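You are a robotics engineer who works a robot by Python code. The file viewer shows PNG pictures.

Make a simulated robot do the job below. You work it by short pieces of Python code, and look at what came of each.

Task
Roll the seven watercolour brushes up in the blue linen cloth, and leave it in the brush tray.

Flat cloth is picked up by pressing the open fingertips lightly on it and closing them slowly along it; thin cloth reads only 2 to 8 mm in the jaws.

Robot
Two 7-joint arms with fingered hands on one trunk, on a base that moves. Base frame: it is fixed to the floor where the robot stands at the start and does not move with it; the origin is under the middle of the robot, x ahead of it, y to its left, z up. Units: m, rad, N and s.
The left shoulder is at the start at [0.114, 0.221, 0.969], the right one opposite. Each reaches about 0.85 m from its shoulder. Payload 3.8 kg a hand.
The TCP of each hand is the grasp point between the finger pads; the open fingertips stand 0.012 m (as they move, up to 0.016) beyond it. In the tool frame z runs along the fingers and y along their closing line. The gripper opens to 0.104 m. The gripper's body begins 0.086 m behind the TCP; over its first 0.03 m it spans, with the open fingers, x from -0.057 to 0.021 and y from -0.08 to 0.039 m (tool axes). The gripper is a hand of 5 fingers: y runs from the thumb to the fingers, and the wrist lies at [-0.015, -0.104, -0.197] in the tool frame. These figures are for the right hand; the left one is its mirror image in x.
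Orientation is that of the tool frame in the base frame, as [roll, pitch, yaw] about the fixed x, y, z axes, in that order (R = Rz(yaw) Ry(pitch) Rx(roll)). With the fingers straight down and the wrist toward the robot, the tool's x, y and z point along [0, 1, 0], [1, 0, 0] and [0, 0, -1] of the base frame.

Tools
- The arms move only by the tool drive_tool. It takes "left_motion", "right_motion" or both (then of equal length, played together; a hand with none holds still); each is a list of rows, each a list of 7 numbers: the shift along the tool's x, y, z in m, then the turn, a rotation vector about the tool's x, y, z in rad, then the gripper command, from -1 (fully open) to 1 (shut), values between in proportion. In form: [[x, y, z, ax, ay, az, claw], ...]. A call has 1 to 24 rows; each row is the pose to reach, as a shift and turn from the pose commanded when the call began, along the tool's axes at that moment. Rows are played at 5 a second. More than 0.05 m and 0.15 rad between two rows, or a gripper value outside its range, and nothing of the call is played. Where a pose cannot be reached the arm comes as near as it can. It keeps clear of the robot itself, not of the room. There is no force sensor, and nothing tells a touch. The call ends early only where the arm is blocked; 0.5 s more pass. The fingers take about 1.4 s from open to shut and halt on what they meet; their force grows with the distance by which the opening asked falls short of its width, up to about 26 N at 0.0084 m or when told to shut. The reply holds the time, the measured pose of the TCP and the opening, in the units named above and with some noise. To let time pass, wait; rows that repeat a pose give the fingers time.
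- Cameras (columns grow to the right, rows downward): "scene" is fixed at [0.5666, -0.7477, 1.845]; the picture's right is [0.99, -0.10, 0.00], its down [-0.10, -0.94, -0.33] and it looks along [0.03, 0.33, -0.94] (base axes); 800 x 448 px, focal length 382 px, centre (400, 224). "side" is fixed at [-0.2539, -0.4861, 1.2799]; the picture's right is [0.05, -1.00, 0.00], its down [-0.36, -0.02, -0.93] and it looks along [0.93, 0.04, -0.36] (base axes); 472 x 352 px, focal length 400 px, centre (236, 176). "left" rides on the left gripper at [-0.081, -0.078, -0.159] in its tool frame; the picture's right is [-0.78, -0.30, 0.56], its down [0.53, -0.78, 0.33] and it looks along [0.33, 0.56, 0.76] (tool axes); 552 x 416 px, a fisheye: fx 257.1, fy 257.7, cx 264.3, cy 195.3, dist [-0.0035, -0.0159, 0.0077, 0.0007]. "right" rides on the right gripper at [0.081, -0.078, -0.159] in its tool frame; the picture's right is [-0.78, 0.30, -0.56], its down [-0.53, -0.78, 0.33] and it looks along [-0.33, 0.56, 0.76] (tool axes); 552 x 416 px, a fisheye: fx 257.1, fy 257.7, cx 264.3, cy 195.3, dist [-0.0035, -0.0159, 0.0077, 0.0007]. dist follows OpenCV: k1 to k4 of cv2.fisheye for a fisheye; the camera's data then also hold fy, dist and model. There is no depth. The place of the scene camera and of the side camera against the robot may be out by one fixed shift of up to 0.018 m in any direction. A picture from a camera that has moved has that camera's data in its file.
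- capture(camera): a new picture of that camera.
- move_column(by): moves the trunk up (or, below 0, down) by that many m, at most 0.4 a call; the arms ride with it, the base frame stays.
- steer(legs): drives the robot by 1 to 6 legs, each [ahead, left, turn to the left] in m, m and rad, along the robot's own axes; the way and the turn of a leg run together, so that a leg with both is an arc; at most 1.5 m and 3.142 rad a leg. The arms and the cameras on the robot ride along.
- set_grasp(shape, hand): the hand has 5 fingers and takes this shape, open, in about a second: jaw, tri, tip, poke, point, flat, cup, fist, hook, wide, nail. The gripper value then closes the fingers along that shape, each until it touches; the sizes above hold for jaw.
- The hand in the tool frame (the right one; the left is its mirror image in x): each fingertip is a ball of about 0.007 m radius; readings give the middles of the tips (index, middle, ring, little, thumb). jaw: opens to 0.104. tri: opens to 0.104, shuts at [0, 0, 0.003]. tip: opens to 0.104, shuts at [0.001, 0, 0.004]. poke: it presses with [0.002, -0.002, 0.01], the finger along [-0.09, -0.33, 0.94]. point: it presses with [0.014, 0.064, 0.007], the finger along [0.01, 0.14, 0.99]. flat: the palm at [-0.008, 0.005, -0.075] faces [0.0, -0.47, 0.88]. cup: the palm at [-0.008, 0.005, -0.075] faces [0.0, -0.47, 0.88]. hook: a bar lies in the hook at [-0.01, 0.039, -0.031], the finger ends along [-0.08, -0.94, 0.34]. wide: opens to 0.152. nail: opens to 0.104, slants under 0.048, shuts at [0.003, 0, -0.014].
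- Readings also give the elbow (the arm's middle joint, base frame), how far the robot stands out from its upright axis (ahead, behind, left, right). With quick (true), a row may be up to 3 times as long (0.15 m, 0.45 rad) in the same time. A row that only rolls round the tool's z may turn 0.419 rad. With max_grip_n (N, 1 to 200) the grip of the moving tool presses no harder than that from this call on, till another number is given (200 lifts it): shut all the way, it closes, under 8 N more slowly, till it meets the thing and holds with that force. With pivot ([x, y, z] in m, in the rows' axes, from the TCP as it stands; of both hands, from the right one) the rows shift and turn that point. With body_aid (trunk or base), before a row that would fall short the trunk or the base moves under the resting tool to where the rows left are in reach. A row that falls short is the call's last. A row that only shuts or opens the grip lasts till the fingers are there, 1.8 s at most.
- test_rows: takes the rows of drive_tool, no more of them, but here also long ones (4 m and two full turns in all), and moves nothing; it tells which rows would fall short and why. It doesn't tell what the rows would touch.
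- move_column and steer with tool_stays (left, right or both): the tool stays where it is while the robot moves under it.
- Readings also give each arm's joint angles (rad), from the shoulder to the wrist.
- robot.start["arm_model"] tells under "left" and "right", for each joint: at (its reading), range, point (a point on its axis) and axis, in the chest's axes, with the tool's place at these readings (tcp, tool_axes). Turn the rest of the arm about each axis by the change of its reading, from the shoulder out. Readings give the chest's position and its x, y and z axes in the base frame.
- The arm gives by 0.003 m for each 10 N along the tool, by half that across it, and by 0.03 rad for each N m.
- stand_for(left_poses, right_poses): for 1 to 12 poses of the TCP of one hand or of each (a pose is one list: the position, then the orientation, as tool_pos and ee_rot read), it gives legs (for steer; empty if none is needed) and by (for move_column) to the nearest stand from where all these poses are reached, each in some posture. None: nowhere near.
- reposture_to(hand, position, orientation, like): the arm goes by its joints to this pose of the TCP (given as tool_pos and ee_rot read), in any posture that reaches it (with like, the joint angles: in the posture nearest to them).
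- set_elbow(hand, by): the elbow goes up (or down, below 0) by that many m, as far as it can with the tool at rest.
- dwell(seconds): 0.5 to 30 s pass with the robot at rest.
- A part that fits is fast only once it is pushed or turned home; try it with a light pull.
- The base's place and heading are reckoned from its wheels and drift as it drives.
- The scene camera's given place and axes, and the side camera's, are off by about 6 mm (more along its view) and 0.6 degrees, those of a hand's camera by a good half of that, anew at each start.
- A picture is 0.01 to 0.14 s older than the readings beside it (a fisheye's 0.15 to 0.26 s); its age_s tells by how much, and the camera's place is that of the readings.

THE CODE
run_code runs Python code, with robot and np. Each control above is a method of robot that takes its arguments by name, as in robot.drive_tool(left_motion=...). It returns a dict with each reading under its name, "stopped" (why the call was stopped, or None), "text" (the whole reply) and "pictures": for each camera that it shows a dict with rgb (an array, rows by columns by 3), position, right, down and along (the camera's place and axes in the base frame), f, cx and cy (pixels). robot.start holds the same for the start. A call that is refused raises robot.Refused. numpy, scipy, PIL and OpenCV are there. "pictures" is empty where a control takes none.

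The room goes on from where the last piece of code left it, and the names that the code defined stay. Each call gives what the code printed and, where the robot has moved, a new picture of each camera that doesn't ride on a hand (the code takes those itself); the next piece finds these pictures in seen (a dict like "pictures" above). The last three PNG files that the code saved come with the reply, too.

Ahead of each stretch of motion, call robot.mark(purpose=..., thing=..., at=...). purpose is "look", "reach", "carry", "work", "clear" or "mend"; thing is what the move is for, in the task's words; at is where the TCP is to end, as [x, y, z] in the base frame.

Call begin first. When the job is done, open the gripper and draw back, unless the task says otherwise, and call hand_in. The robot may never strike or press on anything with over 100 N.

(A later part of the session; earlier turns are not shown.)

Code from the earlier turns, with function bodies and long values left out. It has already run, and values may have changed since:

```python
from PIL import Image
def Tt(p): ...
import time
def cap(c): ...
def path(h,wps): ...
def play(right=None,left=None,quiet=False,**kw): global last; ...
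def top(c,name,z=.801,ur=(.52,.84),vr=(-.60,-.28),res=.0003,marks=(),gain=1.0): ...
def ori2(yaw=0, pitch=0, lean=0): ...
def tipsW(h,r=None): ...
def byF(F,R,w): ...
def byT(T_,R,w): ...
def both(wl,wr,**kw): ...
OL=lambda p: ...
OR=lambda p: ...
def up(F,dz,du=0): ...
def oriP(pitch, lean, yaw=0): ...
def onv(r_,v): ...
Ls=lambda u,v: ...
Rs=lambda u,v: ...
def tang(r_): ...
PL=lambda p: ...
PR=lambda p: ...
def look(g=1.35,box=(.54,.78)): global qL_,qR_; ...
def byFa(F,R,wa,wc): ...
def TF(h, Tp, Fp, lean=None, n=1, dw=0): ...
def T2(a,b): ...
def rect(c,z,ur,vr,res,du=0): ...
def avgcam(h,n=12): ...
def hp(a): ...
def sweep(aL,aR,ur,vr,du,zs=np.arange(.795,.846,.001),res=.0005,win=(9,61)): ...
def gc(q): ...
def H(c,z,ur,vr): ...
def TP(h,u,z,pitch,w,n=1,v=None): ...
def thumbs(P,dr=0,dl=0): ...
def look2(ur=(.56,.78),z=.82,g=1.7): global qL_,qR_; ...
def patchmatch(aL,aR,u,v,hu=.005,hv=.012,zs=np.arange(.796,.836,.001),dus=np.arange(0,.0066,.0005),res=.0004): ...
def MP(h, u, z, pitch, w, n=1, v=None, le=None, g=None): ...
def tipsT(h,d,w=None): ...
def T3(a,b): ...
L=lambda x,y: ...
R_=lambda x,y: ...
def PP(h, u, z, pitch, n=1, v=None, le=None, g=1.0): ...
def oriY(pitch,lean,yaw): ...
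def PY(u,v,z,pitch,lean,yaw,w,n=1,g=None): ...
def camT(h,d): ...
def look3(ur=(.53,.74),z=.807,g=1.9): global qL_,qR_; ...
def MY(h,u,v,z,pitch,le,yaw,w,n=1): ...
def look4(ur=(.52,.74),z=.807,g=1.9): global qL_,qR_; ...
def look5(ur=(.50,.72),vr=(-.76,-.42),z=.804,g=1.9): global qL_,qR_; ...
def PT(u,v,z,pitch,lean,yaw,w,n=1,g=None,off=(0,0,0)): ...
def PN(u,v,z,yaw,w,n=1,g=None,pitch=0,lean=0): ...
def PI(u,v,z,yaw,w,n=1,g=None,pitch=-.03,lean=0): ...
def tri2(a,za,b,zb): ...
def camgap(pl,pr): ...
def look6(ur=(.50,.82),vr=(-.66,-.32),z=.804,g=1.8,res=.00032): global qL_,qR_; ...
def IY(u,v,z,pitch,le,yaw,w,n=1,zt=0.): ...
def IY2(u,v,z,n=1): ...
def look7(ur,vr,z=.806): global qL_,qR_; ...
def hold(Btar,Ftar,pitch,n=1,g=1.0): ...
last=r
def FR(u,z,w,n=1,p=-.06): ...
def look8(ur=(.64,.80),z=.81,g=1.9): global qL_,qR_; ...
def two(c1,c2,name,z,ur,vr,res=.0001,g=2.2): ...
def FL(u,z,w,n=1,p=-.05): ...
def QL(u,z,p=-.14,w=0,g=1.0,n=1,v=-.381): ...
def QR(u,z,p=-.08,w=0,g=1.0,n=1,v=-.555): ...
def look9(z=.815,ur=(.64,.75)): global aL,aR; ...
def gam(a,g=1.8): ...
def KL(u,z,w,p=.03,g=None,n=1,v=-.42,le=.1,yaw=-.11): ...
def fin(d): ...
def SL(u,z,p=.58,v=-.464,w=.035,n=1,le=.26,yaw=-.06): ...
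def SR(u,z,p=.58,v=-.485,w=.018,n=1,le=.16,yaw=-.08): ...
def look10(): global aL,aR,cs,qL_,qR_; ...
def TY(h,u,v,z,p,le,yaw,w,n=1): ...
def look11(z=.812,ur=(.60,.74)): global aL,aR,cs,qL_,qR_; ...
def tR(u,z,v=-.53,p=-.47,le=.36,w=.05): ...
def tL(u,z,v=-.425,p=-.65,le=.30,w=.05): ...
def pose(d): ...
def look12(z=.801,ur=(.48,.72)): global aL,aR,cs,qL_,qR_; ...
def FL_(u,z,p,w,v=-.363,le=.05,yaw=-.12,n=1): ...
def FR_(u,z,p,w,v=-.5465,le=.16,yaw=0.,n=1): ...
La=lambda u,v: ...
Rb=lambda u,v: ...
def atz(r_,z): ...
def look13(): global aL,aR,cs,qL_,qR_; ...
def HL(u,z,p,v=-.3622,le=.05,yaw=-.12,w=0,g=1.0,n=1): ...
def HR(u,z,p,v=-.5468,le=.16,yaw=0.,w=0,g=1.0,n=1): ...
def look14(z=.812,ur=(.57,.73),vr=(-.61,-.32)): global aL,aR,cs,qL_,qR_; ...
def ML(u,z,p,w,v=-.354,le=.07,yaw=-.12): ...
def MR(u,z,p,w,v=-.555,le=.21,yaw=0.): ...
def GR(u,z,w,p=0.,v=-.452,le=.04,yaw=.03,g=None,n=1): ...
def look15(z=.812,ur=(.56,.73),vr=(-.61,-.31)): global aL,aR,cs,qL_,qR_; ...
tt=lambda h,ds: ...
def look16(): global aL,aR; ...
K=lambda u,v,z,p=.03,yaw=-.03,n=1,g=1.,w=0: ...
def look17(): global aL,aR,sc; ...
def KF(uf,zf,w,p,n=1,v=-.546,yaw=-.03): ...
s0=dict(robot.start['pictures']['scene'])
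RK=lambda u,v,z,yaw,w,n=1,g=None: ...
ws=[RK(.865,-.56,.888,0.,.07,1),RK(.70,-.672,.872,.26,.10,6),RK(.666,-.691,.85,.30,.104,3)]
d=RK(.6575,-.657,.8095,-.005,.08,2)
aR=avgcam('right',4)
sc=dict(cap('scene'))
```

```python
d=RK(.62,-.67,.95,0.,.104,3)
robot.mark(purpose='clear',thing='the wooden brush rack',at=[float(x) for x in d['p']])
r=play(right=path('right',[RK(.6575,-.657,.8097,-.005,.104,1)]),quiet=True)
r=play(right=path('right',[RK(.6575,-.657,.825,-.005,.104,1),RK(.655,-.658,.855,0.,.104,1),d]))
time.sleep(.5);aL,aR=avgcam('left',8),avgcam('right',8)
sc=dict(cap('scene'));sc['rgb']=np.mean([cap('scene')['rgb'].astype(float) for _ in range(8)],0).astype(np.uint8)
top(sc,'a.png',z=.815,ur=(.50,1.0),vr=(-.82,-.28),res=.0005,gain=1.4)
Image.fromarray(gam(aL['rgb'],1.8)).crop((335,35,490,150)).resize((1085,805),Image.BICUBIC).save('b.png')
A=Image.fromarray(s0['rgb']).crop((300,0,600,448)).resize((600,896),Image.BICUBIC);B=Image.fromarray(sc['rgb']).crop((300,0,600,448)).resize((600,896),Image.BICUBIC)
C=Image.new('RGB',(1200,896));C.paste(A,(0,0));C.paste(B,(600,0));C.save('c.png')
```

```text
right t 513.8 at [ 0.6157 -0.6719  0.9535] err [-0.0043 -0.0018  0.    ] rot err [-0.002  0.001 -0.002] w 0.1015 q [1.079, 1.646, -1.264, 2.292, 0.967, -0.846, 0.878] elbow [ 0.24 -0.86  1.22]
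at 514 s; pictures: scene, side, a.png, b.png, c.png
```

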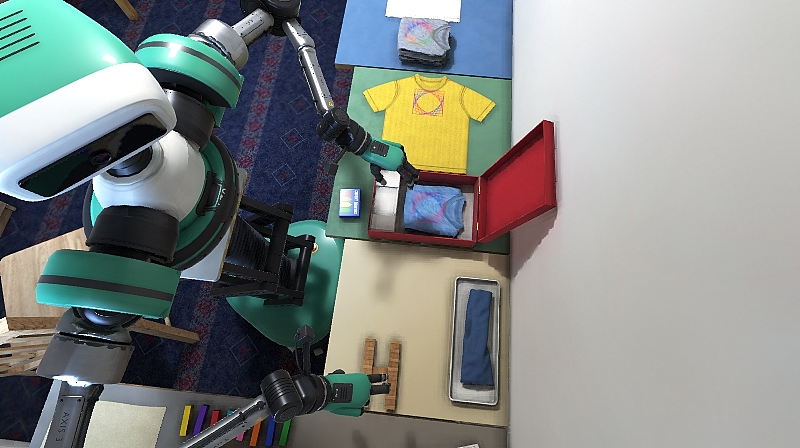

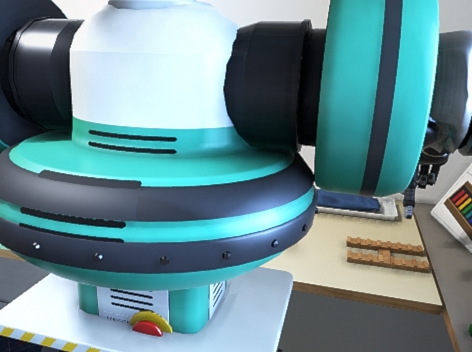

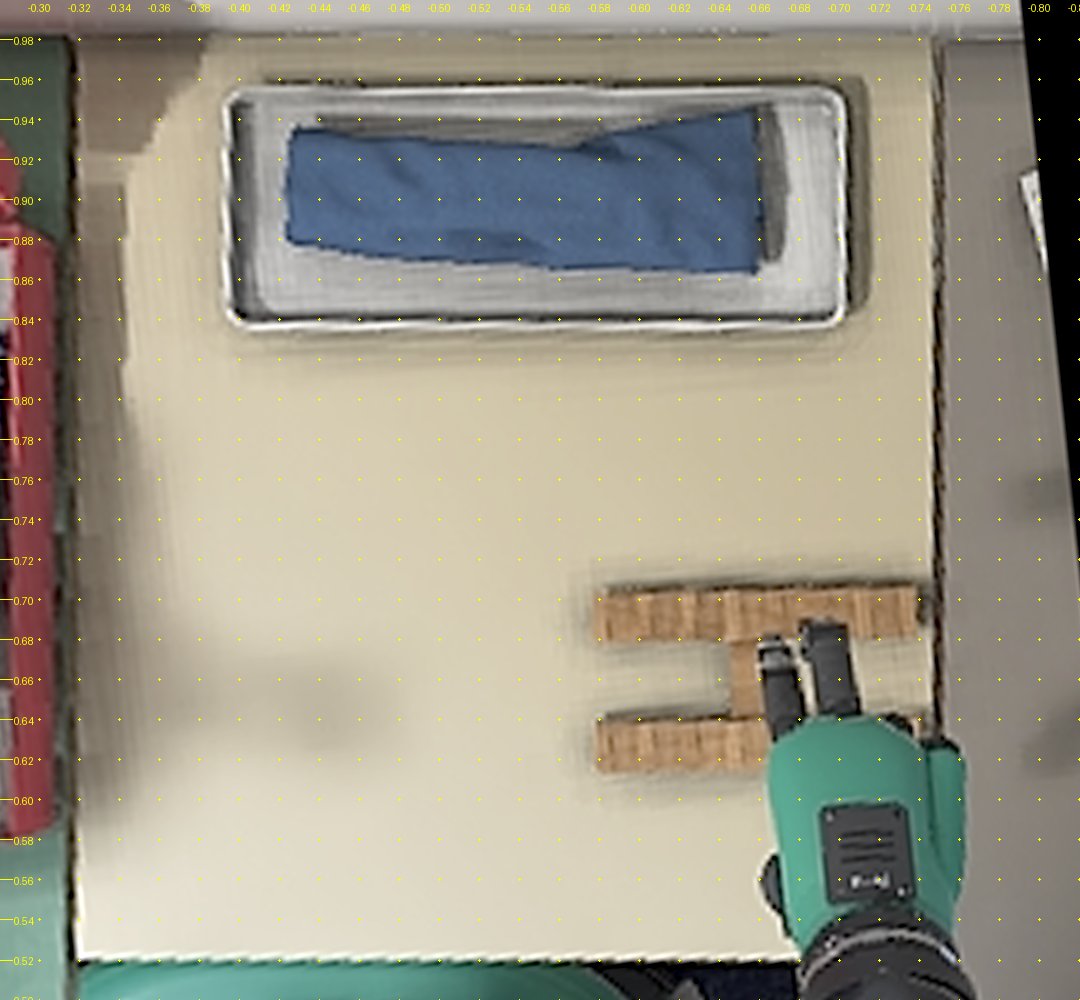

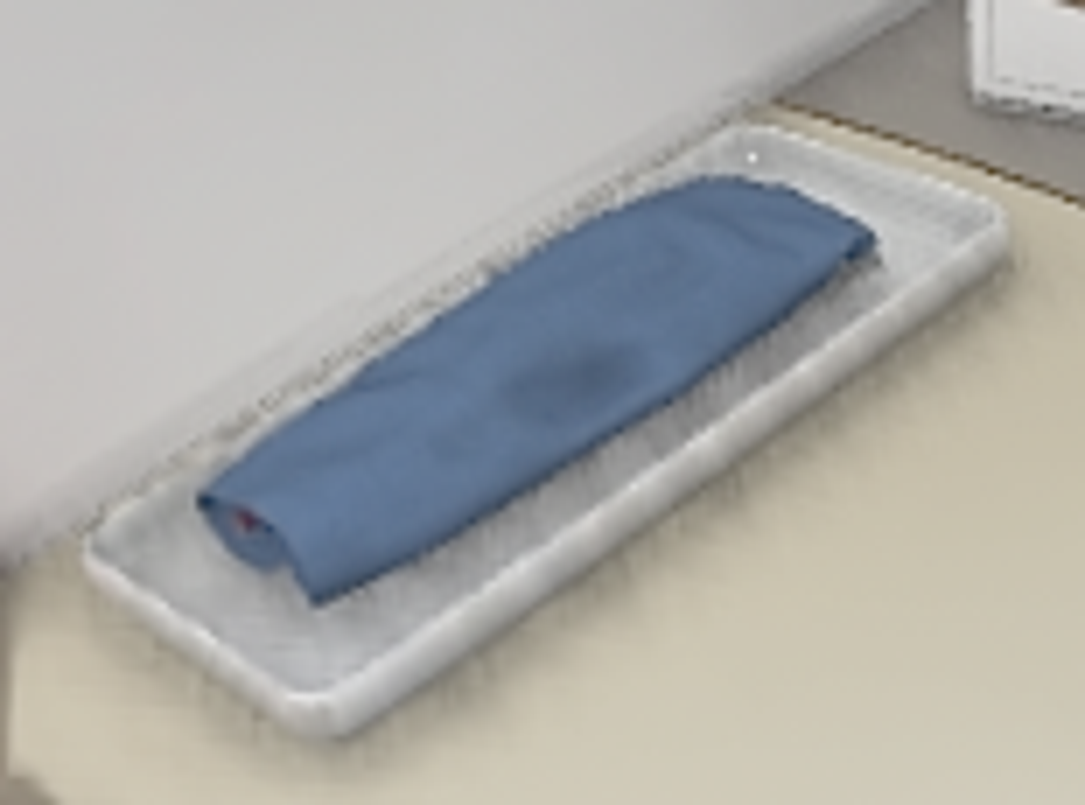

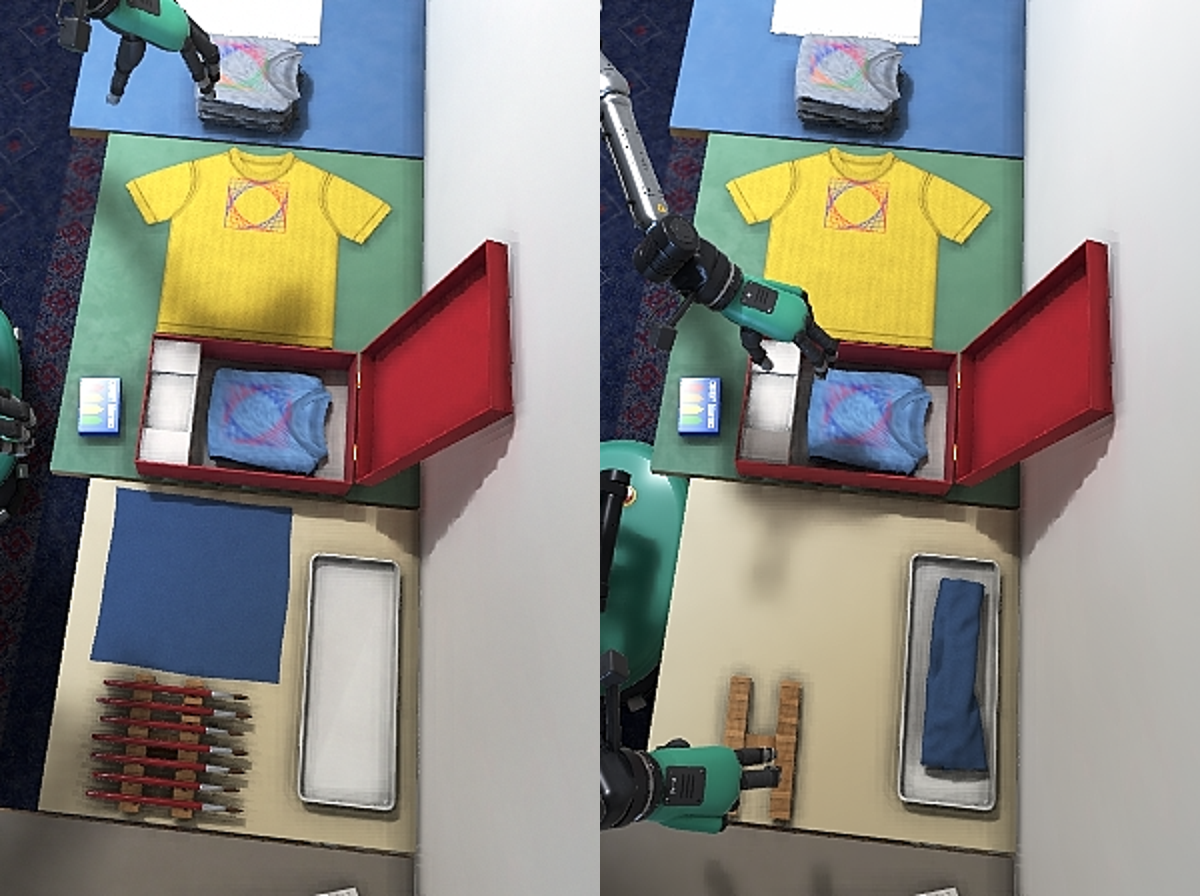

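Request:
hand_in()

```text
Handed in.
```

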